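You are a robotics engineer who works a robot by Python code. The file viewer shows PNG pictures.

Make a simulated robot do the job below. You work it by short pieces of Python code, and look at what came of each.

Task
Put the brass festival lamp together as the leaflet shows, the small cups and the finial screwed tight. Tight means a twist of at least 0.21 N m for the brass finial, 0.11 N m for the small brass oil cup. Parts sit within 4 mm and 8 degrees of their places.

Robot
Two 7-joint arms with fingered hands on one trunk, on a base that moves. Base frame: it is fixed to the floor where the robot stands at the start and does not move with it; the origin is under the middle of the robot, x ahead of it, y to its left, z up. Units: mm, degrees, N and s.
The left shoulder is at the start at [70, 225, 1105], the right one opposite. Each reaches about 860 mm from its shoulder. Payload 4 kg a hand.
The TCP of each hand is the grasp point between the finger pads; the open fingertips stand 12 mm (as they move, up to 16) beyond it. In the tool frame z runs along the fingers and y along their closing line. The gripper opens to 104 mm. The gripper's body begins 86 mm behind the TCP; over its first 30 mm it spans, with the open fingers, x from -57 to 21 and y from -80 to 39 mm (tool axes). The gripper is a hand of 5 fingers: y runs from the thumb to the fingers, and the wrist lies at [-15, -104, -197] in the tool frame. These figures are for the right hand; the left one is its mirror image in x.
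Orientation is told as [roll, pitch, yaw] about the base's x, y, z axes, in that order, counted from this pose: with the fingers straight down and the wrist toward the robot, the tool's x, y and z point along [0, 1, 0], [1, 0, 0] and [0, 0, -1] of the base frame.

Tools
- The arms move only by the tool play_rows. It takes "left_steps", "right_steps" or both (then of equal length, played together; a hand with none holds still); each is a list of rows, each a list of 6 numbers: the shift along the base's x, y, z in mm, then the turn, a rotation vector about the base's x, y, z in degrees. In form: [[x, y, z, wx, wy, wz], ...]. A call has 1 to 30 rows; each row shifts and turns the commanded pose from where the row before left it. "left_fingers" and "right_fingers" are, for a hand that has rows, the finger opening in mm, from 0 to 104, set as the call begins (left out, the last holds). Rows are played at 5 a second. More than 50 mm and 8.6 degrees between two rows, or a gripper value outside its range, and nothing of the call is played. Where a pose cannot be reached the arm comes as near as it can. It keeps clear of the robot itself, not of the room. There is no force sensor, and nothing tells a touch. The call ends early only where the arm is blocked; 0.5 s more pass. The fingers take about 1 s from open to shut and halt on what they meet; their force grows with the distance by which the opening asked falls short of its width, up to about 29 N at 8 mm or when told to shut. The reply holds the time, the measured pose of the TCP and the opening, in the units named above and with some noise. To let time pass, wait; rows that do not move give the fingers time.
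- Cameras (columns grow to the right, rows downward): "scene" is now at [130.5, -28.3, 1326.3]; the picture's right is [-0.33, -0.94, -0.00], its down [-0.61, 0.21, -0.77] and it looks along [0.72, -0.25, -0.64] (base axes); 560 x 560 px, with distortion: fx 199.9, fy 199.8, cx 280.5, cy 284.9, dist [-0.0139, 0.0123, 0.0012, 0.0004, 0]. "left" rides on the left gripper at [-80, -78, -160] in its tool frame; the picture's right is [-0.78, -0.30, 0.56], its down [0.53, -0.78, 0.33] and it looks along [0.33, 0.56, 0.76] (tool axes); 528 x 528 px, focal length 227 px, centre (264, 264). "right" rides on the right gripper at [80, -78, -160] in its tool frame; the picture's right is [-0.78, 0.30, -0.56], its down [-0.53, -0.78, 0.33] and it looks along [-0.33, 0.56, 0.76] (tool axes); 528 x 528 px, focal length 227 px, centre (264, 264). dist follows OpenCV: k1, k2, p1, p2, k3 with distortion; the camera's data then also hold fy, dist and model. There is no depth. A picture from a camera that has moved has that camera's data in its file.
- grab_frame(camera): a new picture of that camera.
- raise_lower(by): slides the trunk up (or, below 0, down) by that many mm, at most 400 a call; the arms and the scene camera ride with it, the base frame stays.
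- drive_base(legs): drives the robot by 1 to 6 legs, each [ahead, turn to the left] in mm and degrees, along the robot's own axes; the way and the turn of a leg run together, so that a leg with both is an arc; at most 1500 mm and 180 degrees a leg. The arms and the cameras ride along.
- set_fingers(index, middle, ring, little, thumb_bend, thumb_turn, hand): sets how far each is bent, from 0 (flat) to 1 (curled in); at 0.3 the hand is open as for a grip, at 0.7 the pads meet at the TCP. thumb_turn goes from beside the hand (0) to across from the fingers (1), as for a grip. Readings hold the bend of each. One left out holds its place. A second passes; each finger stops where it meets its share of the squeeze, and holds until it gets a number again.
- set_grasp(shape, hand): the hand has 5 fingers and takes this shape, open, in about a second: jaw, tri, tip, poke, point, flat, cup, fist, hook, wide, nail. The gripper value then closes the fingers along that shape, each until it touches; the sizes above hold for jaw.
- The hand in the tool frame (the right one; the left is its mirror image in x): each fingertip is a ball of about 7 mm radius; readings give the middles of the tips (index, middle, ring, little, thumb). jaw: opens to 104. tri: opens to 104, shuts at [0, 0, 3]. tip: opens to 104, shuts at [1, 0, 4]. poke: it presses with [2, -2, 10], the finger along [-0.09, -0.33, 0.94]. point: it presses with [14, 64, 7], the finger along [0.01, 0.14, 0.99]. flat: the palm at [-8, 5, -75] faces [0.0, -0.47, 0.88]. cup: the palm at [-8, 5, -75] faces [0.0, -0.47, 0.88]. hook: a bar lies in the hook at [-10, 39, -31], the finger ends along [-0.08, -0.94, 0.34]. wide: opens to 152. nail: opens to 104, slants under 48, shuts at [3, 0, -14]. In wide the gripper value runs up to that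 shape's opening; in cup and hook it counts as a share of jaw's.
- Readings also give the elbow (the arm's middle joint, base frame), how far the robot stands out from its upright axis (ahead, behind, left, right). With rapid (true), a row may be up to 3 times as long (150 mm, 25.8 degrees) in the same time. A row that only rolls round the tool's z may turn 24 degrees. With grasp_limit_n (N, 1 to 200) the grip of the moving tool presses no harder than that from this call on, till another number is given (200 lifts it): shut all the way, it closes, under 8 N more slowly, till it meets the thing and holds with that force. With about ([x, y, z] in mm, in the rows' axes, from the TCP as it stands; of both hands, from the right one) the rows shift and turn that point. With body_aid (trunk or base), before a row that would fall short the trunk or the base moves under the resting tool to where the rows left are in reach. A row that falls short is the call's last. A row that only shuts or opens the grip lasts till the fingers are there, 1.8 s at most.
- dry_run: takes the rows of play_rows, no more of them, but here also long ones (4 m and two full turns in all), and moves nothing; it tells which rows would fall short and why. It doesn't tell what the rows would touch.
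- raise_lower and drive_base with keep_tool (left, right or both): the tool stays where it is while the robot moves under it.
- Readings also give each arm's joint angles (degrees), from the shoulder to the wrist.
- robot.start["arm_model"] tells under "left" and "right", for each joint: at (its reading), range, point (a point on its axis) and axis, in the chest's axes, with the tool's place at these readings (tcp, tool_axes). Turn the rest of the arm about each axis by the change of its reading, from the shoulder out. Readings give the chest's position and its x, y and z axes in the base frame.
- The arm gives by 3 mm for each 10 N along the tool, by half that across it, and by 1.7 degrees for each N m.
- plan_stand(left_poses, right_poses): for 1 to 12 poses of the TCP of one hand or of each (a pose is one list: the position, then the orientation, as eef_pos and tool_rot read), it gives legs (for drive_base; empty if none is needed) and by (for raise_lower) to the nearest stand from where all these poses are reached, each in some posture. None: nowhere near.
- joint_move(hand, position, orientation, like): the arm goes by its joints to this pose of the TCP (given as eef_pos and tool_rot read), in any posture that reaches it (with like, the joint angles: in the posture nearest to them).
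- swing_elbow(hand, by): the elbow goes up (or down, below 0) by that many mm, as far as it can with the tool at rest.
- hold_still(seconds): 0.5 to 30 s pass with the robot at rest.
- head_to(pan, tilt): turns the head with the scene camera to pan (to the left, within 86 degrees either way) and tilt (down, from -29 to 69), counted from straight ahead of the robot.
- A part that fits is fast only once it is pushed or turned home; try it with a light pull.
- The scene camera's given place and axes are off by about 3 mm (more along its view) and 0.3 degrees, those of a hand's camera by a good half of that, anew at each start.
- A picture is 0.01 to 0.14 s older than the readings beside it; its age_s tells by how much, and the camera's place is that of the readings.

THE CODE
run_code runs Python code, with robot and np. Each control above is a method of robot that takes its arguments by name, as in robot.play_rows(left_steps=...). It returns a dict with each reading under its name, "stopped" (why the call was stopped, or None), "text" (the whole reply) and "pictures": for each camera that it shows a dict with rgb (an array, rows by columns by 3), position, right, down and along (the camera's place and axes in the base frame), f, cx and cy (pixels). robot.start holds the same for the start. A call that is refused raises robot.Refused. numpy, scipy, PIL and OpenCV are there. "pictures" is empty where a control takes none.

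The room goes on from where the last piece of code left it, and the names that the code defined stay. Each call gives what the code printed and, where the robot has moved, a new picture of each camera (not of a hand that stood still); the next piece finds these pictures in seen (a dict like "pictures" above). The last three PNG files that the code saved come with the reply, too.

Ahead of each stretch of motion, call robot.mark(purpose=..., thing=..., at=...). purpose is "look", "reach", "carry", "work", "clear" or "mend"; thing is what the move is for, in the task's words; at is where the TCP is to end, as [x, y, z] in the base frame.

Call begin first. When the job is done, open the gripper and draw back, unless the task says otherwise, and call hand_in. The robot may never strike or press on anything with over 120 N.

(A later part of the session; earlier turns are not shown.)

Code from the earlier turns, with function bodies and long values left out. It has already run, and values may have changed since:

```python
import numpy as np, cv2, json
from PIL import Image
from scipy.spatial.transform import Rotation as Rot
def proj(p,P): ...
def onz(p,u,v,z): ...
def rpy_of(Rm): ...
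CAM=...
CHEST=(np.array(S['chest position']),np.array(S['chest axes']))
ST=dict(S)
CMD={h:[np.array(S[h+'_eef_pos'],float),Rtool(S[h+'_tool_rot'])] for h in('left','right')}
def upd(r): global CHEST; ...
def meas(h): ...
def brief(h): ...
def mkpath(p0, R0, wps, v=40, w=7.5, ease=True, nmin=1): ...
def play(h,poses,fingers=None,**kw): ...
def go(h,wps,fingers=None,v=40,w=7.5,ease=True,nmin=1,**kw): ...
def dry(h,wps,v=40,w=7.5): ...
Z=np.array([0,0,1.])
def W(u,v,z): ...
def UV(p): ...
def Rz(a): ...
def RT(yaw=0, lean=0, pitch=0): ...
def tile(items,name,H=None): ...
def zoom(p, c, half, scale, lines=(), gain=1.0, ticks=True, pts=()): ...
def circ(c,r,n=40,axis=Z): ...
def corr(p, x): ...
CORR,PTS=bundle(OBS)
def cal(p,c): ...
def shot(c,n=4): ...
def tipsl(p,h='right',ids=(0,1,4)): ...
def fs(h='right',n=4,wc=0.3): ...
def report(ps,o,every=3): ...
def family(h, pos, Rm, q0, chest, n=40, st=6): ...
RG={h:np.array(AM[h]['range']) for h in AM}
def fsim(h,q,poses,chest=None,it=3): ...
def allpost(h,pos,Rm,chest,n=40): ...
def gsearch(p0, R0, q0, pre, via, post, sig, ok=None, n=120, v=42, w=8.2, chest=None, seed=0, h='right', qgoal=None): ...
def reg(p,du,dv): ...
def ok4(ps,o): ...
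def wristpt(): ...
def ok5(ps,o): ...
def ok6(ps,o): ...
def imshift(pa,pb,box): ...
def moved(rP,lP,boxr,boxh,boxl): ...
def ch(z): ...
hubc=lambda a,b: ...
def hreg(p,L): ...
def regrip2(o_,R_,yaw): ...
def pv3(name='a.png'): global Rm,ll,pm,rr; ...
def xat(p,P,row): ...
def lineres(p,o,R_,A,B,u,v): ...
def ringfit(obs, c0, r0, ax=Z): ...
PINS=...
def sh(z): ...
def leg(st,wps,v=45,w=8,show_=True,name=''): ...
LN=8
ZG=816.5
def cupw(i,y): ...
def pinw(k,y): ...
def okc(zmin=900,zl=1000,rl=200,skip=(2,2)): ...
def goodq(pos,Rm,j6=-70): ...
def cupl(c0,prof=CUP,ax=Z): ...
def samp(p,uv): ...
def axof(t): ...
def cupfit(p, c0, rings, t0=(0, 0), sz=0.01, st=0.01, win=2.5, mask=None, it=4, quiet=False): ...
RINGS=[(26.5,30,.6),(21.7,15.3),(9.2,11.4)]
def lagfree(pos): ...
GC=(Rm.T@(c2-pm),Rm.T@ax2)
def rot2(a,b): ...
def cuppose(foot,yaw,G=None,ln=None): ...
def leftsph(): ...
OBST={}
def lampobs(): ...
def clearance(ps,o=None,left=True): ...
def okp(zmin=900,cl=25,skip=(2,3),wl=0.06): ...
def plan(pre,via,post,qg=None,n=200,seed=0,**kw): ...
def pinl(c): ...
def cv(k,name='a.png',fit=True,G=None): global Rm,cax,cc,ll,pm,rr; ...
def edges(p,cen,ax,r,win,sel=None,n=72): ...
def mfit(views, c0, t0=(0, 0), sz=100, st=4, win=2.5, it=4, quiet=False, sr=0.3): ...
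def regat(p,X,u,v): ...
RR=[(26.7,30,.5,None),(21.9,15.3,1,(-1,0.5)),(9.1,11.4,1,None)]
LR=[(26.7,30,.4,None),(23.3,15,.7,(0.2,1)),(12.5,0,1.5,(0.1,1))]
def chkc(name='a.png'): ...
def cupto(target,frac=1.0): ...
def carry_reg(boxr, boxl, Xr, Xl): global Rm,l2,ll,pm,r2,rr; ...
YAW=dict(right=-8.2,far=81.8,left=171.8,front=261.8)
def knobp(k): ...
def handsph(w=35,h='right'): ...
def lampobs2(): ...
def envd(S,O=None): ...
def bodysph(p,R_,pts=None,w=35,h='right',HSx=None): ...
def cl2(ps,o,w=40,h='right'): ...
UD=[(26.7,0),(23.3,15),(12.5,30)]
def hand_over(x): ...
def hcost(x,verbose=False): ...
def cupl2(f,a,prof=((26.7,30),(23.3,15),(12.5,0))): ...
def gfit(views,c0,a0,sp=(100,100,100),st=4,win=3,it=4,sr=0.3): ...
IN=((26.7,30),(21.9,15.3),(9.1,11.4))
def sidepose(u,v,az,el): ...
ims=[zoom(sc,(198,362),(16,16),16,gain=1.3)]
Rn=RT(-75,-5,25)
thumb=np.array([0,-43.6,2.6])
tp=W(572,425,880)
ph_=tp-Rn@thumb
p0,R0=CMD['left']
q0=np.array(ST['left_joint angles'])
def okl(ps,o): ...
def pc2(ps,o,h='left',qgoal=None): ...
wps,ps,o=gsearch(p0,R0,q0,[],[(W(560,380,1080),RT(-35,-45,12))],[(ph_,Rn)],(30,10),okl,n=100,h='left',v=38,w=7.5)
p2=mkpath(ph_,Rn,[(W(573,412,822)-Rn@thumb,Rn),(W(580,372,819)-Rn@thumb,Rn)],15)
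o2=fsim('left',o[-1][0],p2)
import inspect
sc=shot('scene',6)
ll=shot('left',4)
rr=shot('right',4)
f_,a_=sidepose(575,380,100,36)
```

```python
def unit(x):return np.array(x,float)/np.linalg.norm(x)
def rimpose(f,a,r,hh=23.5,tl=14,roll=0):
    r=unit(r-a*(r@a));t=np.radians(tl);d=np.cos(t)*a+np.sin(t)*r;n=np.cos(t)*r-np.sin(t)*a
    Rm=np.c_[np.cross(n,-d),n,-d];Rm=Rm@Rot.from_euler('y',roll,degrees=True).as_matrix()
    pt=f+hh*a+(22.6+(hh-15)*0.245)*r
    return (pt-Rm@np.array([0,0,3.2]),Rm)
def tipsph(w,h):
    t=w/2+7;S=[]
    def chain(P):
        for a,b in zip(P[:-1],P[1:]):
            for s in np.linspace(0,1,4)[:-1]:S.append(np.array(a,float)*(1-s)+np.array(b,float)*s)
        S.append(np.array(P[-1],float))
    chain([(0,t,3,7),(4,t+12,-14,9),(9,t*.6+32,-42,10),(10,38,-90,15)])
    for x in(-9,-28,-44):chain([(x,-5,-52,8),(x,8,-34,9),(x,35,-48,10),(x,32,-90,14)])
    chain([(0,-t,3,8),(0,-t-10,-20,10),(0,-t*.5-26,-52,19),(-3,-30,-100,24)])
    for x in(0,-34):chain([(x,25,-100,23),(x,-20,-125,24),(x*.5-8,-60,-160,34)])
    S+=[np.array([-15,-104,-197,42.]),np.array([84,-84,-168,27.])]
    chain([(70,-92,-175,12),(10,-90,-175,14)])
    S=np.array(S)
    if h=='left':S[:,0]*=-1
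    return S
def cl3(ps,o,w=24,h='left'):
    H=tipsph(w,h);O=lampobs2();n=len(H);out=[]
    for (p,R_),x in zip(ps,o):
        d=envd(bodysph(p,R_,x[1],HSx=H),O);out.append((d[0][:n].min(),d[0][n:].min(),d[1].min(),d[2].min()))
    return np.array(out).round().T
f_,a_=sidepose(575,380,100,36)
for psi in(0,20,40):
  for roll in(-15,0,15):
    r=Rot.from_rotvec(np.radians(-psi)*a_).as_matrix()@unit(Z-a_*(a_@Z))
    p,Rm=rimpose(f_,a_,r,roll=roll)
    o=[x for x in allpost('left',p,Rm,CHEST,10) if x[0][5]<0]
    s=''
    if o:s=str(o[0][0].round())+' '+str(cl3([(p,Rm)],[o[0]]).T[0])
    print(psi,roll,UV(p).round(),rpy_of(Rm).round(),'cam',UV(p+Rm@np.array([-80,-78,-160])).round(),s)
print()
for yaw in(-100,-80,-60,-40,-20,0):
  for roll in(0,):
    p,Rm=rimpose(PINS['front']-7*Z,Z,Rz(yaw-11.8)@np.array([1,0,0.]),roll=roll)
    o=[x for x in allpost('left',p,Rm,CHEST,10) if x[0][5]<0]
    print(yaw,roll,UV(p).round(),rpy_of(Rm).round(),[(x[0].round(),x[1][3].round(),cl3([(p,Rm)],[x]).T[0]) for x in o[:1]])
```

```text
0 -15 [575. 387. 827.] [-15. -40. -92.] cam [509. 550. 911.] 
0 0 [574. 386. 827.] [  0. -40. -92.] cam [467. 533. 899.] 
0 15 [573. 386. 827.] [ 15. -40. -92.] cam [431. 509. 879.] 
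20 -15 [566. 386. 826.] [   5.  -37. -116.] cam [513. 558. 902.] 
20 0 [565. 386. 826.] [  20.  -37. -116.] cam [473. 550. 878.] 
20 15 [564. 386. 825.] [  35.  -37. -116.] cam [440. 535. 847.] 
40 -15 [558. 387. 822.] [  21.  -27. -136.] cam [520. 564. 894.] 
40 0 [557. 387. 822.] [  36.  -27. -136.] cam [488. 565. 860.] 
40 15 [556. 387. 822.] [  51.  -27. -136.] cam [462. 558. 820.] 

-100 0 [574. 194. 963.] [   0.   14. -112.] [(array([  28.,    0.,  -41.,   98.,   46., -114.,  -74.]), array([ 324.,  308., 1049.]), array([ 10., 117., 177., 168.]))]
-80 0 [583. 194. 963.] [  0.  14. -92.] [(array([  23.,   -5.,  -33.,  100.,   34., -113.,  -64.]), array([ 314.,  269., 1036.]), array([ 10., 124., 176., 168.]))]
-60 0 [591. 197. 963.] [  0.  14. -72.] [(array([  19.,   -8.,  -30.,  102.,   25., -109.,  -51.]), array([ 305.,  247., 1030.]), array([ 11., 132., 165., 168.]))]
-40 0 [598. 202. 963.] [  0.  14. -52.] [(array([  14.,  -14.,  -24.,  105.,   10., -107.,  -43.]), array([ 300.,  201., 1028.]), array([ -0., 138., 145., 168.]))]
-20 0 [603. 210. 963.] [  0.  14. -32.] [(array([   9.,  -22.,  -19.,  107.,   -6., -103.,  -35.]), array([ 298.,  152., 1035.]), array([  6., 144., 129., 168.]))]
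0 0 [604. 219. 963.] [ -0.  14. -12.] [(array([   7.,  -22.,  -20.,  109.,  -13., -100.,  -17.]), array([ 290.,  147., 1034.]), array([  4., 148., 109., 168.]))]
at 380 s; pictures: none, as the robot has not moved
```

```python
def rimpose(f,a,r,hh=23.5,tl=14,roll=0):
    # thumb outside at radial direction r, index inside
    r=unit(r-a*(r@a));t=np.radians(tl);d=np.cos(t)*a+np.sin(t)*r;n=-(np.cos(t)*r-np.sin(t)*a)
    Rm=np.c_[np.cross(n,-d),n,-d];Rm=Rm@Rot.from_euler('y',roll,degrees=True).as_matrix()
    pt=f+hh*a+(22.6+(hh-15)*0.245)*r
    return (pt-Rm@np.array([0,0,3.2]),Rm)
def bestq(h,p,Rm,chest=None,j6=-70):
    chest=chest or CHEST
    o=[x for x in allpost(h,p,Rm,chest,8) if x[0][5]<0]
    if not o:return None
    fam=family(h,p,Rm,o[0][0],chest) or o;rg=RG[h]
    sc=lambda x:-min(np.minimum(x[0]-rg[:,0],rg[:,1]-x[0]).min(),35)+abs(x[0][5]-j6)*0.3+np.clip(15-x[0][1],0,None)
    return min(fam,key=sc)
for psi in(60,90):
  for roll in(-25,0,25):
    r=Rot.from_rotvec(np.radians(-psi)*a_).as_matrix()@unit(Z-a_*(a_@Z))
    p,Rm=rimpose(f_,a_,r,roll=roll);x=bestq('left',p,Rm)
    print(psi,roll,UV(p).round(),rpy_of(Rm).round(),'cam',UV(p+Rm@np.array([-80,-78,-160])).round(),x and (x[0].round(),x[1][3].round(),cl3([(p,Rm)],[x]).T[0]))
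for k in('front','left'):
 for yaw in(-60,-30,0):
  for roll in(-25,0,25):
    p,Rm=rimpose(PINS[k]-7*Z,Z,-Rz(yaw-11.8)@np.array([1,0,0.]),roll=roll);x=bestq('left',p,Rm)
    print(k,yaw,roll,UV(p).round(),'cam',UV(p+Rm@np.array([-80,-78,-160])).round(),x and (x[0].round(),x[1][3].round(),cl3([(p,Rm)],[x]).T[0]))
```

```text
60 -25 [550. 390. 815.] [-71.  14.  28.] cam [436. 459. 958.] (array([ -2.,  16.,  -1.,  71.,  93., -49.,  -6.]), array([ 135.,  306., 1014.]), array([137., 298.,  32.,  -3.]))
60 0 [551. 390. 817.] [-46.  14.  28.] cam [486. 415. 999.] (array([ -2.,  16.,  -5.,  87.,  54., -52.,  17.]), array([ 135.,  308., 1015.]), array([136., 262.,  31.,  18.]))
60 25 [552. 389. 817.] [-21.  14.  28.] cam [ 538.  357. 1009.] (array([  3.,  16., -15.,  94.,  24., -65.,  31.]), array([ 159.,  321., 1016.]), array([126., 211.,  28.,  22.]))
90 -25 [546. 397. 805.] [-80.  -8.  10.] cam [408. 497. 900.] None
90 0 [546. 397. 806.] [-55.  -8.  10.] cam [423. 439. 951.] (array([  4.,  16.,  -0.,  65.,  94., -58., -41.]), array([ 160.,  326., 1018.]), array([140., 308.,  32.,   2.]))
90 25 [546. 396. 807.] [-30.  -8.  10.] cam [447. 368. 973.] (array([ -4.,  16.,  -4.,  87.,  59., -45., -21.]), array([ 124.,  300., 1014.]), array([140., 262.,  32.,  15.]))
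front -60 -25 [567. 241. 963.] cam [ 503.  342. 1117.] (array([ 48.,  31., -67.,  84., 111., -70., -53.]), array([ 278.,  476., 1143.]), array([ 11., 208.,  99., 167.]))
front -60 0 [566. 241. 963.] cam [ 439.  300. 1099.] (array([ 24.,  30., -41., 106.,  77., -69., -51.]), array([ 203.,  429., 1073.]), array([ 11., 223., 133., 167.]))
front -60 25 [565. 240. 963.] cam [ 392.  259. 1052.] (array([ -0.,  18., -22., 121.,  52., -67., -68.]), array([ 138.,  313., 1016.]), array([ 11., 223., 153., 167.]))
front -30 -25 [557. 232. 963.] cam [ 452.  288. 1117.] (array([ 14.,  25., -29., 106.,  74., -70., -25.]), array([ 178.,  384., 1042.]), array([ 11., 220., 119., 167.]))
front -30 0 [557. 231. 963.] cam [ 417.  219. 1099.] (array([  1.,  16., -24., 122.,  42., -71., -29.]), array([ 147.,  309., 1014.]), array([ 11., 223., 145., 167.]))
front -30 25 [556. 230. 963.] cam [ 397.  160. 1052.] (array([  82.,   28., -133.,  130.,  -14.,  -64.,   78.]), array([ 342.,  505., 1275.]), array([ 11., 231., 170., 167.]))
front 0 -25 [553. 220. 963.] cam [ 434.  215. 1117.] (array([ -6.,  16., -21., 123.,  40., -61.,  -1.]), array([ 115.,  290., 1013.]), array([ 11., 225., 135., 167.]))
front 0 0 [553. 219. 963.] cam [ 439.  139. 1099.] (array([  82.,   27., -130.,  130.,   -3.,  -68.,  107.]), array([ 351.,  500., 1280.]), array([ 11., 232., 159., 167.]))
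front 0 25 [553. 217. 963.] cam [ 451.   77. 1052.] (array([  3.,  15., -60., 126., -34., -78.,  21.]), array([ 158.,  300., 1011.]), array([ 11., 219., 176., 167.]))
left -60 -25 [689. 333. 963.] cam [ 626.  433. 1117.] (array([  70.,    3., -100.,   16.,  149.,  -88.,  -85.]), array([ 435.,  393., 1218.]), array([ 11., 212., -20., 167.]))
left -60 0 [688. 332. 963.] cam [ 562.  391. 1099.] (array([ 47.,  21., -47.,  68.,  91., -71., -69.]), array([ 317.,  442., 1127.]), array([ 11., 223.,  -5., 167.]))
left -60 25 [687. 332. 963.] cam [ 515.  350. 1052.] (array([ 25.,  17., -26.,  91.,  64., -64., -76.]), array([ 253.,  380., 1051.]), array([ 11., 224.,  13., 167.]))
left -30 -25 [680. 324. 963.] cam [ 574.  379. 1117.] (array([ 39.,  19., -37.,  69.,  87., -70., -41.]), array([ 299.,  423., 1098.]), array([ 11., 220., -11., 167.]))
left -30 0 [679. 323. 963.] cam [ 540.  311. 1099.] (array([ 26.,  17., -28.,  93.,  55., -65., -36.]), array([ 258.,  381., 1053.]), array([ 11., 222.,   6., 167.]))
left -30 25 [678. 322. 963.] cam [ 519.  252. 1052.] (array([ 16.,  15., -32., 106.,  25., -54., -32.]), array([ 220.,  346., 1028.]), array([ 11., 181.,  30., 167.]))
left 0 -25 [676. 312. 963.] cam [ 557.  307. 1117.] (array([ 19.,  15., -23.,  95.,  53., -59.,  -7.]), array([ 234.,  357., 1035.]), array([ 11., 210.,   2., 167.]))
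left 0 0 [676. 310. 963.] cam [ 561.  230. 1099.] (array([ 19.,  15., -35., 106.,  18., -61.,   8.]), array([ 232.,  355., 1034.]), array([ 11., 182.,  20., 167.]))
left 0 25 [676. 309. 963.] cam [ 573.  169. 1052.] (array([ 24.,  15., -53., 106., -13., -70.,  22.]), array([ 255.,  363., 1043.]), array([ 11., 146.,  42., 167.]))
at 380 s; pictures: none, as the robot has not moved
```

```python
r=Rot.from_rotvec(np.radians(-60)*a_).as_matrix()@unit(Z-a_*(a_@Z))
pg,Rg=rimpose(f_,a_,r,roll=25);qg=bestq('left',pg,Rg)[0]
ph_=pg-65*Rg[:,2]
qR=np.array(ST['right_joint angles']);xr=fsim('right',qR,[CMD['right']])[0]
OBST['rightarm']=list(bodysph(*CMD['right'],xr[1],HSx=tipsph(48,'right')))
def okl(ps,o):
    c=cl3(ps[3::2],o[3::2],30,'left');P=np.array([p for p,_ in ps])
    return np.clip(35-c,0,None).sum()*2+np.linalg.norm(np.diff(P,axis=0),axis=1).sum()*0.06+np.clip(np.array([x[1][3][1] for x in o])-640,0,None).sum()
p0,R0=CMD['left'];q0=np.array(ST['left_joint angles'])
from scipy.spatial.transform import Slerp
def mid(Ra,Rb,t):return Slerp([0,1],Rot.from_matrix([Ra,Rb]))([t]).as_matrix()[0]
via=[(W(560,360,1160),mid(R0,Rg,.45)),(W(530,410,1000),mid(R0,Rg,.85))]
wps,ps,o=gsearch(p0,R0,q0,[],via,[(ph_,Rg)],(35,10),okl,n=200,h='left',qgoal=qg)
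for (p,Rm),x in list(zip(ps,o)):print(UV(p).round(),rpy_of(Rm).round(),x[0].round(),x[1][3].round(),round(x[2],1))
print(cl3(ps,o,30));print(dry('left',ps) if 'dry' in globals() else '')
```

```text
cost 62.9 rows 16
[ 603.  316. 1258.] [-87.  11.   7.] [ 33.  50. -29. 118. 103. -40.  62.] [ 154.  507. 1159.] 0.0
[ 597.  321. 1223.] [-84.   3.   7.] [ 26.  49. -27. 116. 106. -38.  45.] [ 139.  492. 1139.] 0.1
[ 591.  325. 1189.] [-81.  -4.   7.] [ 19.  46. -23. 114. 109. -38.  28.] [ 128.  472. 1116.] 0.0
[ 585.  330. 1155.] [-78. -12.   6.] [ 13.  42. -19. 111. 113. -41.  10.] [ 120.  449. 1094.] 0.0
[ 581.  335. 1120.] [-72. -15.   9.] [  9.  42. -19. 112. 109. -37.   5.] [ 104.  440. 1090.] 0.0
[ 579.  339. 1084.] [-65. -16.  12.] [  5.  44. -21. 113. 100. -30.   5.] [  87.  437. 1093.] 0.1
[ 577.  344. 1048.] [-59. -18.  15.] [  3.  46. -24. 114.  88. -22.  10.] [  74.  435. 1097.] 0.1
[ 575.  348. 1012.] [-53. -20.  19.] [ -1.  44. -25. 115.  67. -18.  21.] [  65.  420. 1088.] 0.0
[573. 352. 976.] [-46. -22.  21.] [ -7.  36. -21. 114.  49. -19.  25.] [  60.  377. 1061.] 0.1
[571. 357. 940.] [-40. -25.  24.] [-12.  27. -17. 112.  36. -19.  23.] [  59.  328. 1039.] 0.1
[567. 367. 924.] [-36. -19.  24.] [-11.  24. -15. 112.  32. -29.  24.] [  69.  316. 1032.] 0.0
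[563. 378. 914.] [-33. -12.  24.] [ -8.  24. -13. 112.  31. -40.  27.] [  84.  320. 1029.] 0.0
[559. 389. 903.] [-30.  -4.  25.] [ -5.  24. -13. 110.  30. -50.  30.] [ 101.  331. 1028.] 0.0
[555. 400. 892.] [-27.   3.  26.] [ -0.  24. -14. 108.  30. -60.  33.] [ 120.  345. 1029.] 0.0
[550. 412. 881.] [-23.  11.  27.] [  5.  24. -15. 104.  30. -68.  35.] [ 142.  359. 1031.] 0.0
[548. 417. 876.] [-21.  14.  28.] [  7.  24. -16. 101.  31. -72.  35.] [ 153.  365. 1033.] 0.0
[[ 53.  64.  84.  95. 115. 141. 135. 117. 107. 107. 115. 125. 135. 147. 160. 167.]
 [254. 262. 273. 287. 297. 303. 308. 295. 276. 255. 253. 254. 255. 255. 255. 256.]
 [202. 183. 166. 154. 146. 140. 126. 111.  95.  80.  74.  71.  68.  65.  60.  58.]
 [418. 392. 362. 332. 301. 271. 241. 211. 177. 140. 126. 118. 110. 100.  86.  80.]]
every row is in reach
left fingertips at the last pose, as now bent (base frame): [[629.0, 289.0, 874.0], [622.0, 303.0, 868.0], [607.0, 335.0, 919.0], [600.0, 347.0, 921.0], [610.0, 287.0, 877.0]]
{'stopped': None, 'text': 'every row is in reach\nleft fingertips at the last pose, as now bent (base frame): [[629.0, 289.0, 874.0], [622.0, 303.0, 868.0], [607.0, 335.0, 919.0], [600.0, 347.0, 921.0], [610.0, 287.0, 877.0]]', 'every row is in reach': '', 'left fingertips at the last pose, as now bent (base frame)': [[629.0, 289.0, 874.0], [622.0, 303.0, 868.0], [607.0, 335.0, 919.0], [600.0, 347.0, 921.0], [610.0, 287.0, 877.0]], 'pictures': {}}
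at 380 s; pictures: scene
```

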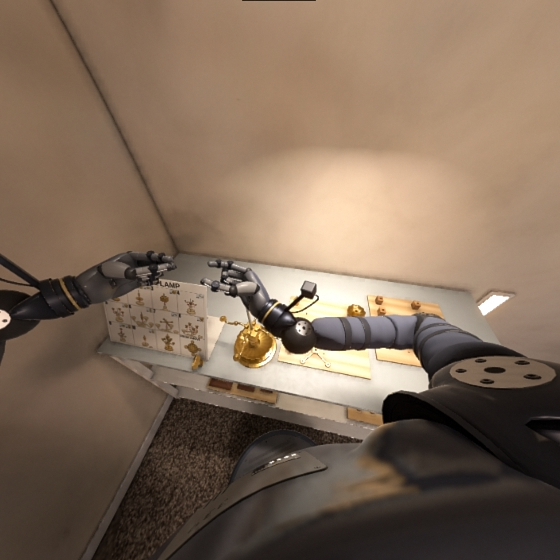

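```python
ps2=mkpath(p0,R0,[(ph_,Rg)],42,8.2);o2=fsim('left',q0,ps2)
print([x[0].round() for x in o2[::2]],o2[-1][0].round());c2=cl3(ps2,o2,30);print(c2.min(1))
use=ps2 if (c2.min()>35 and max(x[2] for x in o2)<1 and max(x[0][5] for x in o2)<-20) else ps
print('straight' if use is ps2 else 'searched')
robot.mark(purpose='mend',thing='large oil cup',at=[float(x) for x in ph_])
upd(robot.set_grasp(shape='tip',hand='left'))
play('left',use,fingers=26,grasp_limit_n=12);brief('left')
ll=fs('left',6)
tile([ll['rgb'],zoom(ll,f_+15*a_,(50,50),8,gain=1.5,lines=cupl2(f_,a_))],'a.png')
```

```text
[array([ 36.,  51., -31., 118., 101., -42.,  68.]), array([ 34.,  55., -35., 116.,  95., -45.,  62.]), array([ 33.,  57., -41., 114.,  84., -47.,  60.]), array([ 31.,  56., -47., 111.,  70., -49.,  61.]), array([ 30.,  52., -52., 106.,  54., -51.,  62.]), array([ 29.,  48., -56., 101.,  42., -53.,  64.])] [ 29.  48. -56. 101.  42. -53.  64.]
[ 56. 256.  58.  80.]
straight
left t 383.4 pos [625.5, 294.8, 875.0] rot [-21.4, 14.6, 28.1] w 22.8 q [29.0, 48.1, -55.9, 100.7, 42.1, -52.8, 63.9] err [ 3.6 -1.4 -0.9] [-0.1  0.1  0.1] stopped None
at 383 s; pictures: scene, left, a.png
```

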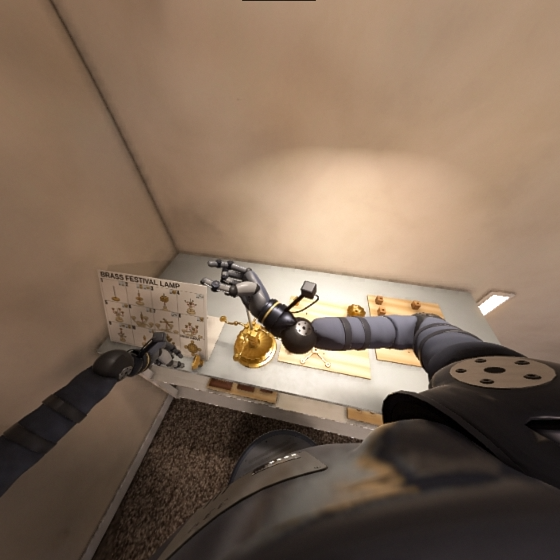

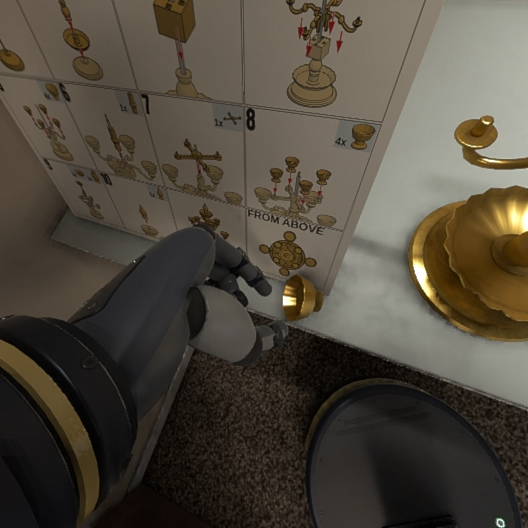

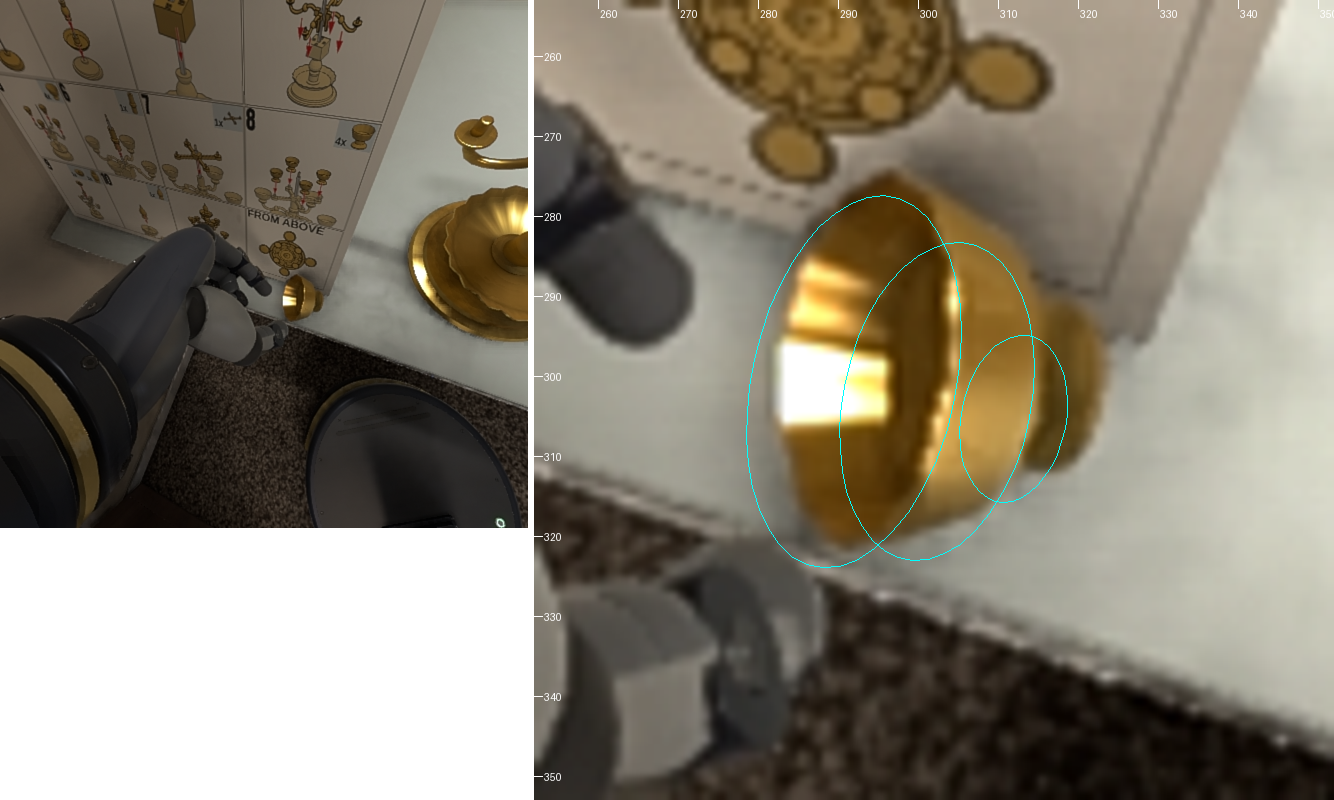

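```python
ll=fs('left',8);print(ll['tool'][0]-CMD['left'][0])
from scipy.optimize import least_squares
obs=[(0,(282,301)),(0,(296,274.5)),(0,(304.3,294)),(0,(291,321.5)),(0,(301.5,308)),(0,(286,285)),(0,(284,313)),(0,(302.5,283)),(2,(323.3,299)),(2,(318.5,290.5)),(2,(315,311.8)),(2,(321.5,307)),(1,(315,300)),(1,(313.5,289)),(1,(312,311))]
def res(x):
    f,a=sidepose(*x[:4]);f=f+x[4]*Z;L=[proj(ll,circ(f+h*a,r,400,a)) for r,h in((27,30),(23.3,15),(12.5,0))]
    return [np.linalg.norm(L[k]-np.array(q),axis=1).min() for k,q in obs]+[x[4]*0.3]
o_=least_squares(res,[578,377,100,30,0],diff_step=None,x_scale=1,method='trf',jac='3-point');print(o_.x,o_.fun.round(1))
f_,a_=sidepose(*o_.x[:4]);f_=f_+o_.x[4]*Z
f2,a2=gfit([(ll,[(26.9,30,1,None),(21.9,15.3,.7,(-1,-0.3)),(12.5,0,1,(0.3,1))])],f_,a_,st=5,win=2)
print(UV(f2),UV(a2),np.degrees(np.arcsin(a2[2])))
tile([zoom(ll,f_+15*a_,(35,35),11,gain=1.5,lines=cupl2(f_,a_)),zoom(ll,f_+15*a_,(35,35),11,gain=1.5,lines=cupl2(f2,a2))],'a.png')
```

```text
[ 2.5 -0.6 -0.3]
[580.4 376.9 103.8  27.4   2.1] [1.1 0.4 0.2 0.3 0.3 0.4 0.1 0.7 1.6 0.4 0.1 1.2 0.2 0.9 0.2 0.6]
gfit [-8.8  3.2  4.3  1.3  1.4] n [49, 22, 29] res 0.18
[578.7 376.1 806.5] [-0.2  0.9  0.4] 26.379598872506662
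at 383 s; pictures: a.png
```

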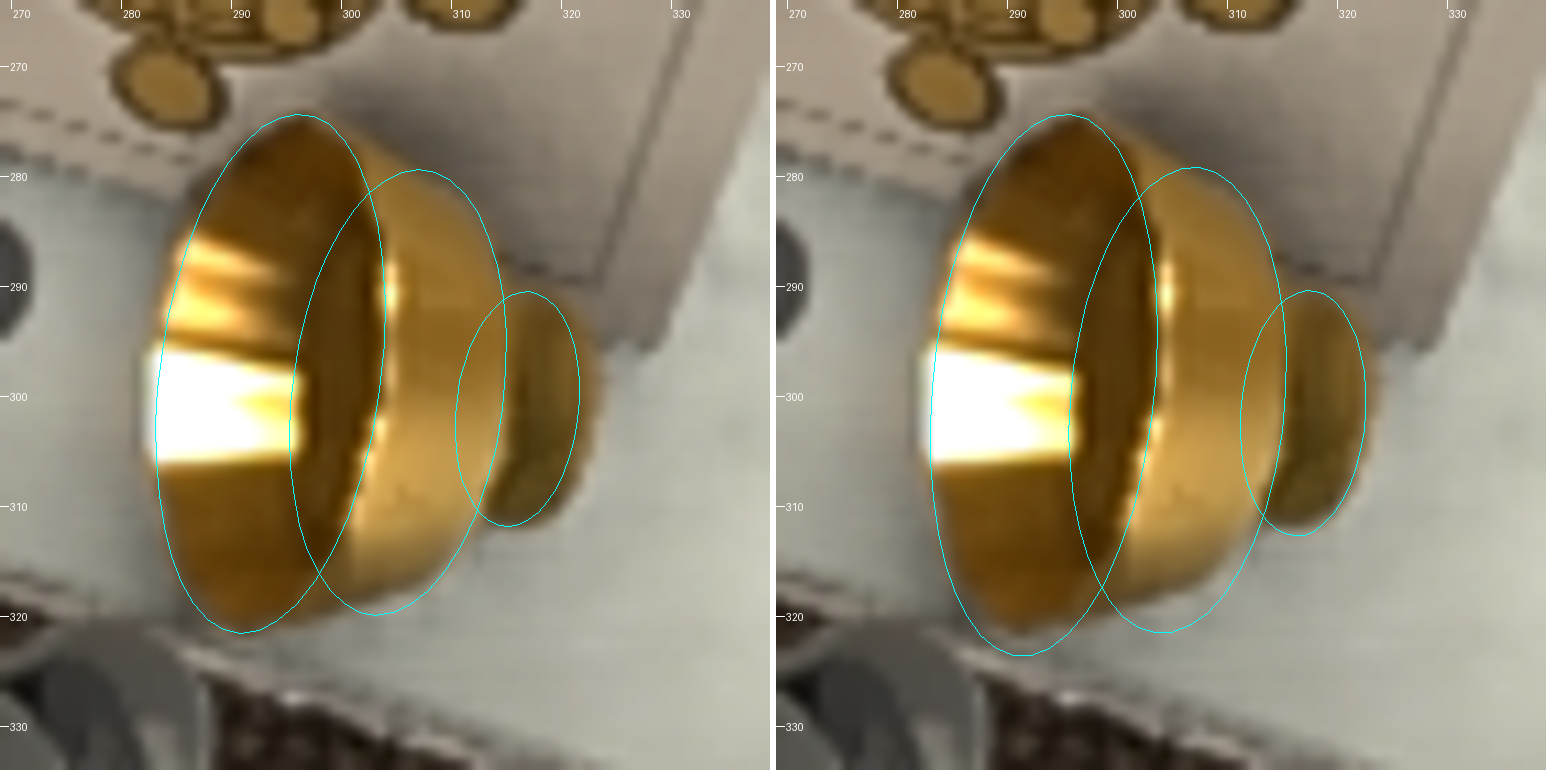

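```python
def ax_(az,el):return Rz(az-11.8)@np.array([np.cos(np.radians(el)),0,np.sin(np.radians(el))])
obs=[(0,(281.8,301)),(0,(296,274.3)),(0,(304.8,294)),(0,(291,321.7)),(0,(302.3,308)),(0,(286,285)),(0,(284,313)),(0,(303,283)),(2,(323.5,299)),(2,(318.5,290.5)),(2,(315,311.8)),(2,(321.7,307)),(1,(315.3,300)),(1,(313.7,289)),(1,(312,311)),(1,(306,317.3)),(1,(309,281.3))]
def res(x):
    f=W(*x[:3]);a=ax_(x[3],x[4]);pr=((x[5],30),(x[6],x[7]),(x[8],x[9]));L=[proj(ll,circ(f+h*a,r,1000,a)) for r,h in pr]
    lo=[f[2]+h*a[2]-r*np.cos(np.radians(x[4]))-780.8 for r,h in pr[1:]]
    return [np.linalg.norm(L[k]-np.array(q),axis=1).min() for k,q in obs]+[lo[0]*.5,lo[1]*.5,(x[5]-27.2)*.8,(x[6]-23)*.3,(x[7]-15)*.3,(x[8]-12.5)*.3,x[9]*.3]
from scipy.optimize import minimize
o_=minimize(lambda x:np.sum(np.square(res(x))),[580,377,794,104,28,27.2,23,15,12.5,-1],method='Powell');x=o_.x;print(x.round(1),np.round(res(x),1))
f_,a_=W(*x[:3]),ax_(x[3],x[4])
r=Rot.from_rotvec(np.radians(-60)*a_).as_matrix()@unit(Z-a_*(a_@Z))
pg,Rg=rimpose(f_,a_,r,roll=27);print(UV(pg),rpy_of(Rg))
ft=np.array(ST['left_fingertips']);print(ft.round(1))
pm,Rm=ll['tool']
ln=cupl2(f_,a_,((x[5],30),(x[6],x[7]),(x[8],x[9])))+[(circ(pg+Rg@ft[i],7,24,unit(ll['position']-pg)),2) for i in(0,4)]+[(circ(pm+Rm@ft[i],7,24,unit(ll['position']-pm)),1) for i in(0,4)]
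tile([zoom(ll,(290,305),(45,45),10,gain=1.7,lines=ln)],'a.png')
ps=mkpath(*CMD['left'],[(pg-22*Rg[:,2]+3*a_,Rg,20),(pg,Rg,9)],20,5);o=fsim('left',ST['left_joint angles'],ps);print(cl3(ps,o,26),o[-1][0].round())
for p,Rm_ in ps:
    s=[]
    for i in(0,4,1):
        c=p+Rm_@ft[i]-f_;h=c@a_;s.append((round(np.linalg.norm(c-h*a_),1),round(h,1)))
    print(s)
```

```text
[581.  377.8 793.  104.8  29.3  27.   21.7  14.   12.9  -2.4] [ 0.7  0.   0.2  0.   0.1  0.3  0.3  0.4  0.4  0.2  0.1  0.   0.5  0.3  0.1  0.4  0.1  0.1 -0.1 -0.2 -0.4 -0.3  0.1 -0.7]
[556.3 387.9 818.1] [-25.4  17.7  31.1]
[[  0.   19.8   3.8]
 [  9.   -4.8 -47.9]
 [ 25.3  -6.4 -56. ]
 [ 36.   -8.1 -62.2]
 [ -0.1 -20.5   2.6]]
[[166. 157. 147. 141. 135. 132.]
 [264. 254. 245. 238. 232. 229.]
 [ 54.  43.  35.  31.  26.  24.]
 [ 71.  53.  39.  32.  25.  21.]] [ 25.  42. -57.  93.  39. -47.  68.]
[(np.float64(33.3), np.float64(74.9)), (np.float64(64.6), np.float64(66.3)), (np.float64(71.7), np.float64(116.5))]
[(np.float64(21.5), np.float64(59.6)), (np.float64(55.7), np.float64(50.9)), (np.float64(59.8), np.float64(101.9))]
[(np.float64(12.7), np.float64(47.0)), (np.float64(49.7), np.float64(38.3)), (np.float64(51.4), np.float64(89.7))]
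[(np.float64(9.3), np.float64(39.3)), (np.float64(47.5), np.float64(30.6)), (np.float64(48.4), np.float64(82.0))]
[(np.float64(6.3), np.float64(31.6)), (np.float64(45.6), np.float64(22.9)), (np.float64(45.4), np.float64(74.3))]
[(np.float64(5.3), np.float64(27.8)), (np.float64(44.7), np.float64(19.0)), (np.float64(44.0), np.float64(70.5))]
at 383 s; pictures: a.png
```

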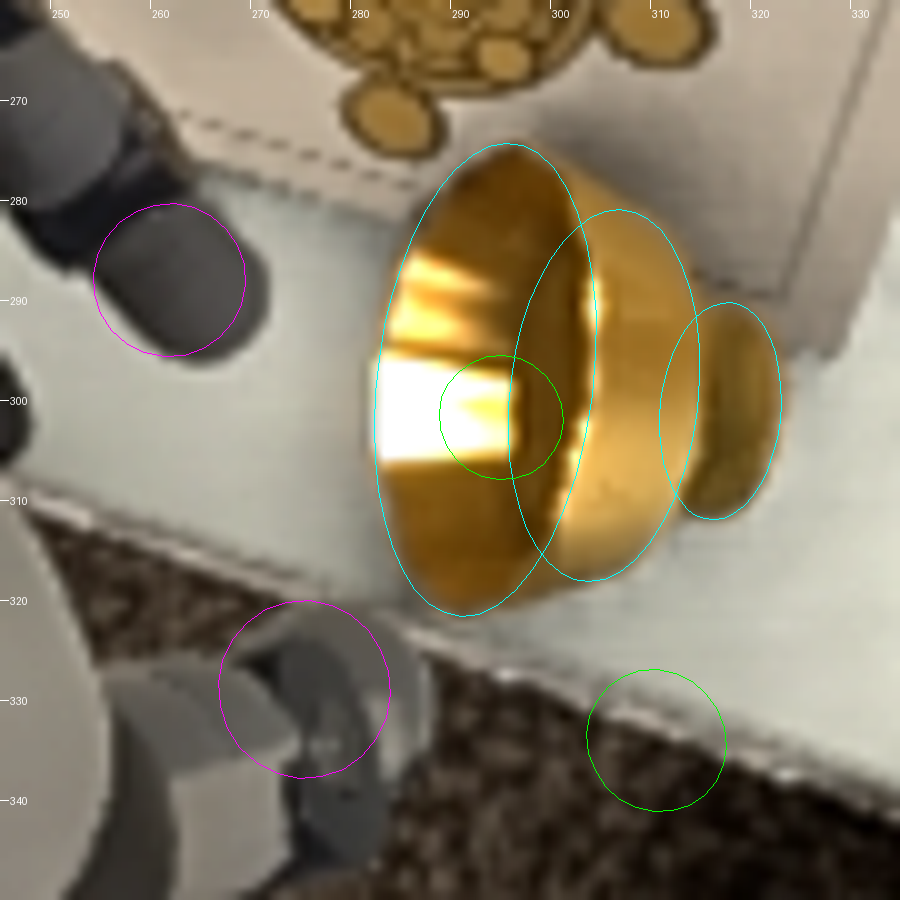

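```python
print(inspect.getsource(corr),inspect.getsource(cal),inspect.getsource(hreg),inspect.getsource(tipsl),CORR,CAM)
lr=dict(ll['raw']);lr['rgb']=ll['rgb']
def tl_(p,pm,Rm,ft):return [(circ(pm+Rm@ft[i],r,24,unit(p['position']-pm-Rm@ft[i])),1) for i,r in((0,6.3),(1,6.3),(2,6.3),(3,6.3),(4,7.8))]
tile([zoom(ll,(255,300),(45,50),8,gain=2.6,lines=tl_(ll,pm,Rm,ft)),zoom(lr,(255,300),(45,50),8,gain=2.6,lines=tl_(lr,pm,Rm,ft))],'a.png')
rr=fs('right',4);ftr=np.array(ST['right_fingertips']);tile([zoom(rr,(275,310),(45,50),8,gain=2.6,lines=tl_(rr,*rr['tool'],ftr))],'b.png')
```

```text
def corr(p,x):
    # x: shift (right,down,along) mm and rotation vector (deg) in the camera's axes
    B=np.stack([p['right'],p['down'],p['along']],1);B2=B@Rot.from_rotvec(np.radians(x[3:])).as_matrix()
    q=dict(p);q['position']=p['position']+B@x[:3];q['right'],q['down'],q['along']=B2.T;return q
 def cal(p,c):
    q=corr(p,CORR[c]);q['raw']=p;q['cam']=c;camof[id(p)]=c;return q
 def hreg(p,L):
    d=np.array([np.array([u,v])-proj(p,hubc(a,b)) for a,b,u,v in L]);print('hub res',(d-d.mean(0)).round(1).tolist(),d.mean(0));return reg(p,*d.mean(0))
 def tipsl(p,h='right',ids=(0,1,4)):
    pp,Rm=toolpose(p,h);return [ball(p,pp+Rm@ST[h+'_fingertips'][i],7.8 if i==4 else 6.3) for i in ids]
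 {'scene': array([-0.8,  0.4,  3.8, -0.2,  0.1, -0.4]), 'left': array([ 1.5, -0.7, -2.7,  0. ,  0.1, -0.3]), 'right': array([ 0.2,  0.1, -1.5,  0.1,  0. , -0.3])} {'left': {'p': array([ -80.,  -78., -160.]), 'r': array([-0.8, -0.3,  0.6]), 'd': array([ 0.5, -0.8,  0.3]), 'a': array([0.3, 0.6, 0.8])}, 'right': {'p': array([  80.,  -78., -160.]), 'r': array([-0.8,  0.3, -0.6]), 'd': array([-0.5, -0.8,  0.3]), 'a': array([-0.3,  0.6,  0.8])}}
at 383 s; pictures: a.png, b.png
```

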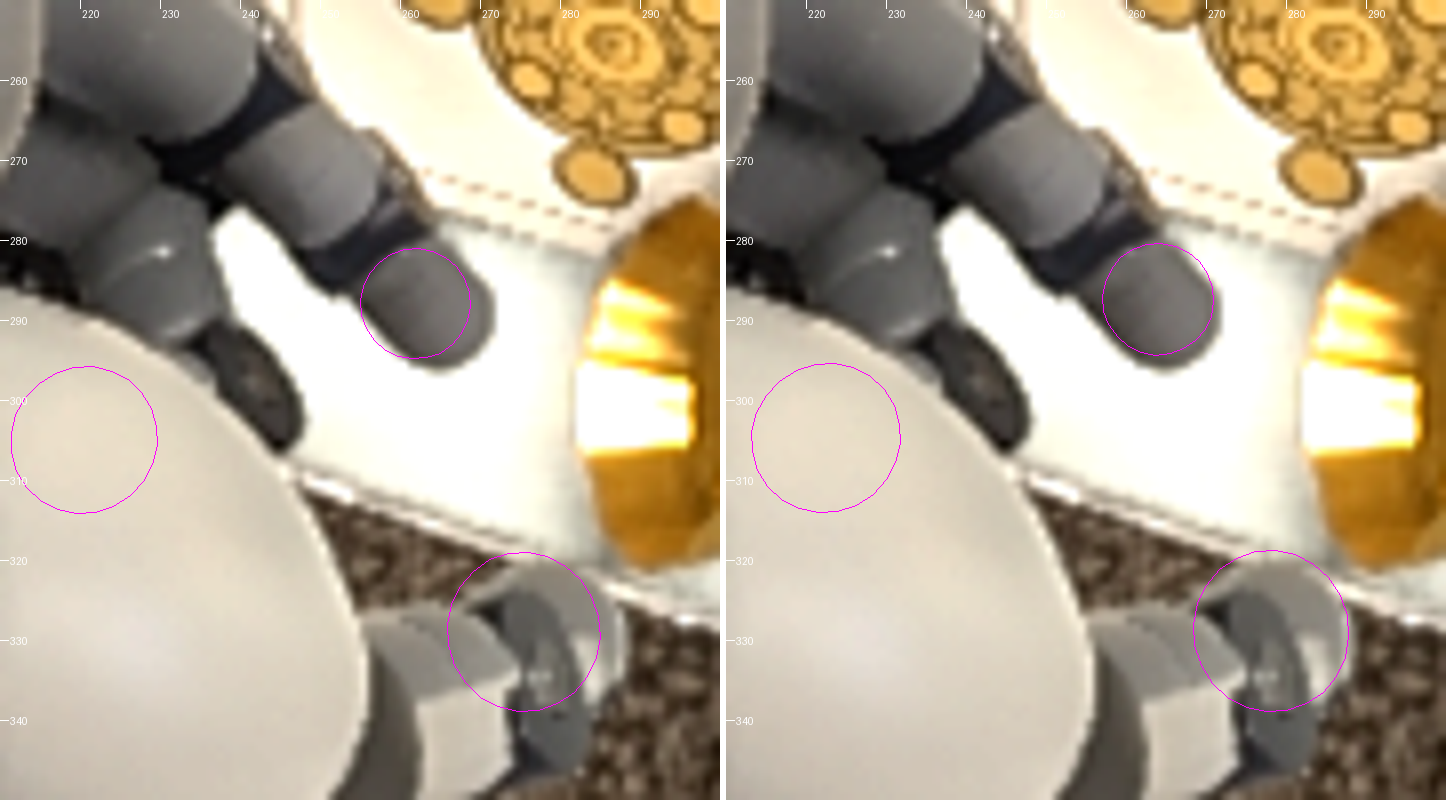

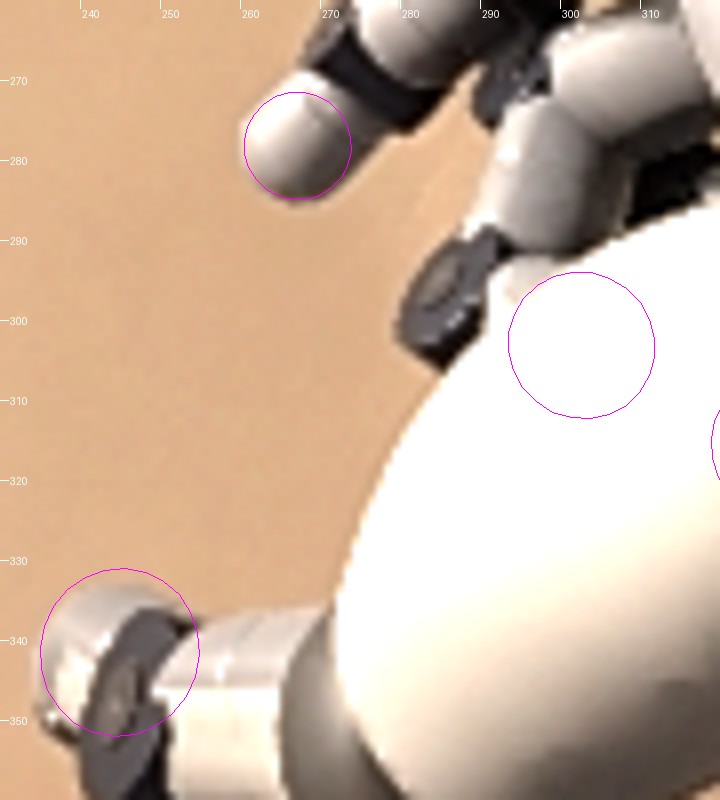

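```python
def fl(n=6,wc=0.3):
    p=fs('left',n,wc);q=dict(p['raw']);q['rgb']=p['rgb'];q=reg(q,0.8,1.3);q['tool']=p['tool'];return q
ll=fl(8);print('meas-cmd',meas('left')[0]-CMD['left'][0],ll['tool'][0]-CMD['left'][0],ST['t'])
o_=minimize(lambda x:np.sum(np.square(res(x))),x,method='Powell');x=o_.x;print(x.round(1),np.round(res(x),1))
f_,a_=W(*x[:3]),ax_(x[3],x[4]);pm,Rm=ll['tool']
r=Rot.from_rotvec(np.radians(-60)*a_).as_matrix()@unit(Z-a_*(a_@Z))
pg,Rg=rimpose(f_,a_,r,hh=22.5,roll=27);print(UV(pg),rpy_of(Rg))
tile([zoom(ll,(285,305),(45,45),9,gain=1.9,lines=cupl2(f_,a_,((x[5],30),(x[6],x[7]),(x[8],x[9])))+tl_(ll,pm,Rm,ft))],'a.png')
```

```text
meas-cmd [ 3.6 -1.4 -0.9] [ 2.5 -0.6 -0.3] 383.4
[580.7 381.3 792.8 104.7  29.6  26.9  21.6  14.1  12.8  -2.3] [ 0.7  0.   0.2  0.   0.1  0.3  0.3  0.4  0.4  0.2  0.1  0.   0.5  0.4  0.1  0.4  0.1  0.1 -0.1 -0.3 -0.4 -0.3  0.1 -0.7]
[556.6 390.6 817.3] [-25.1  17.6  31. ]
at 383 s; pictures: a.png
```

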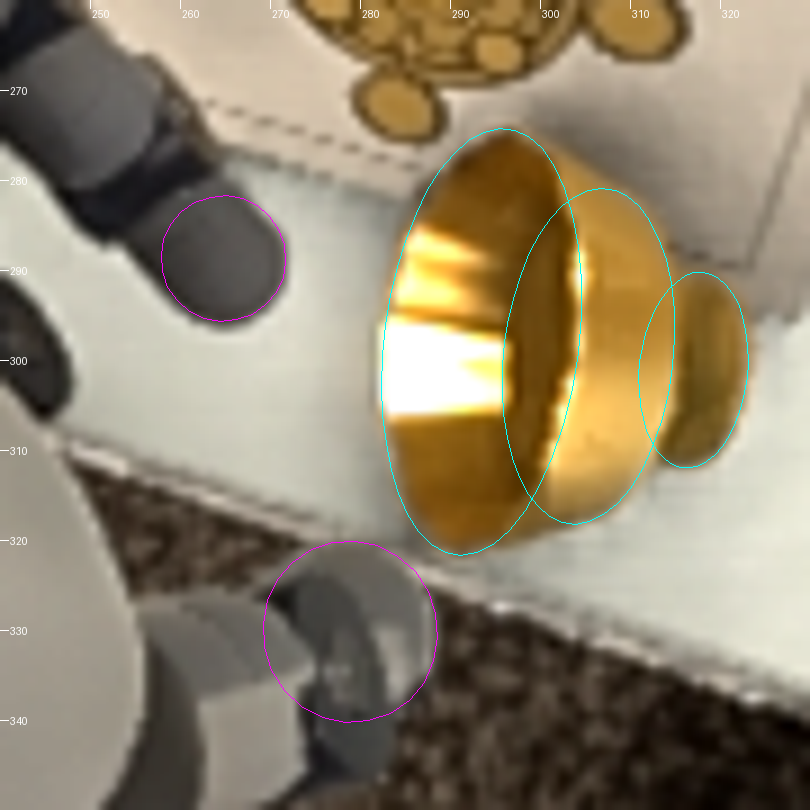

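```python
robot.mark(purpose='mend',thing='large oil cup',at=[float(v) for v in pg])
go('left',[(pg-22*Rg[:,2]+3*a_,Rg,20),(pg,Rg,9)],fingers=18,v=20,w=5)
ll=fl(6);pm,Rm=ll['tool'];ft=np.array(ST['left_fingertips']);print(ft[[0,4]].round(1),pm-CMD['left'][0])
PR=((26.9,30),(21.7,14.1),(12.8,-2.3))
tile([zoom(ll,f_+18*a_,(45,45),9,gain=1.9,lines=cupl2(f_,a_,PR)+tl_(ll,pm,Rm,ft)),zoom(ll,f_+18*a_,(45,45),9,gain=1.9)],'a.png')
```

```text
left t 385.1 pos [626.2, 268.5, 815.4] rot [-25.1, 17.6, 30.8] w 18.0 q [24.6, 41.6, -56.3, 92.0, 39.3, -46.7, 66.1] err [ 1.5 -0.  -1.9] [ 0.   0.  -0.3] stopped None
[[ -1.5  16.6   4. ]
 [  0.5 -16.9   3. ]] [ 1.7  0.1 -0.6]
at 385 s; pictures: scene, left, a.png
```

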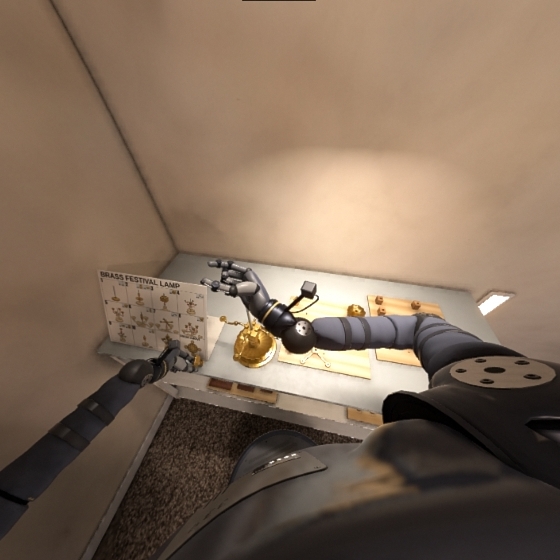

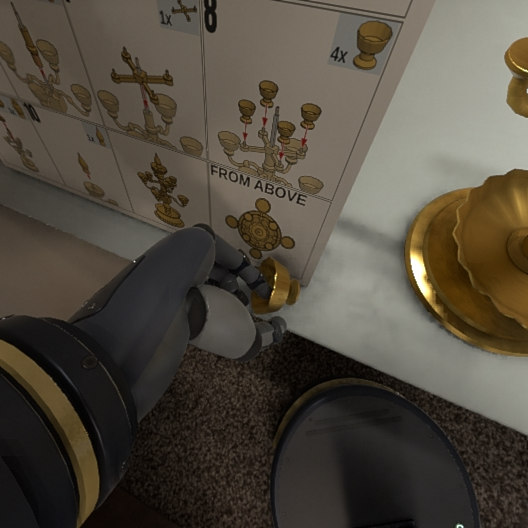

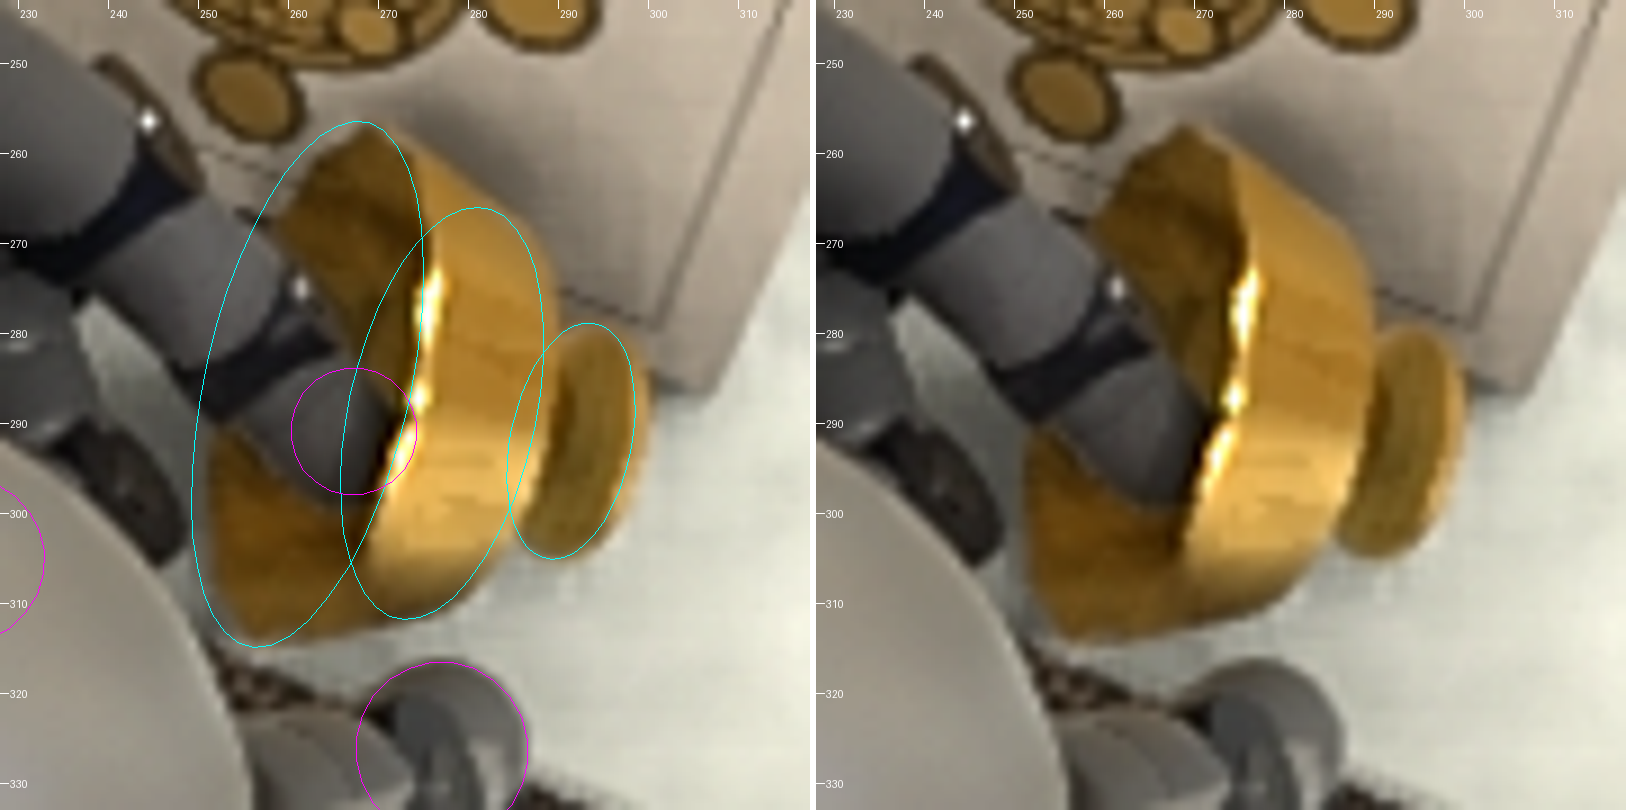

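```python
go('left',[(pg-1.6*a_,Rg)],fingers=10,v=20,w=5)
play('left',[tuple(CMD['left'])],fingers=0,grasp_limit_n=12);brief('left')
ll=fl(6);pm,Rm=ll['tool'];ft=np.array(ST['left_fingertips']);print(ft[[0,4]].round(1),pm-CMD['left'][0])
tile([zoom(ll,f_+18*a_,(45,45),9,gain=1.9,lines=cupl2(f_,a_,PR)+tl_(ll,pm,Rm,ft)),zoom(ll,f_+18*a_,(45,45),9,gain=1.9)],'a.png')
```

```text
left t 385.7 pos [626.3, 267.5, 814.8] rot [-25.1, 17.6, 30.8] w 16.3 q [24.6, 41.4, -56.3, 92.1, 39.1, -46.8, 66.3] err [ 1.6  0.4 -1.7] [ 0.   0.  -0.3] stopped None
left t 387.0 pos [626.2, 267.8, 814.8] rot [-25.1, 17.6, 30.8] w 7.0 q [24.5, 41.5, -56.3, 92.1, 39.1, -46.8, 66.3] err [ 1.5  0.7 -1.7] [ 0.   0.  -0.3] stopped None
[[-2.2  5.7  1.6]
 [ 0.3 -6.   1.8]] [ 1.8  0.5 -0.9]
at 387 s; pictures: scene, left, a.png
```

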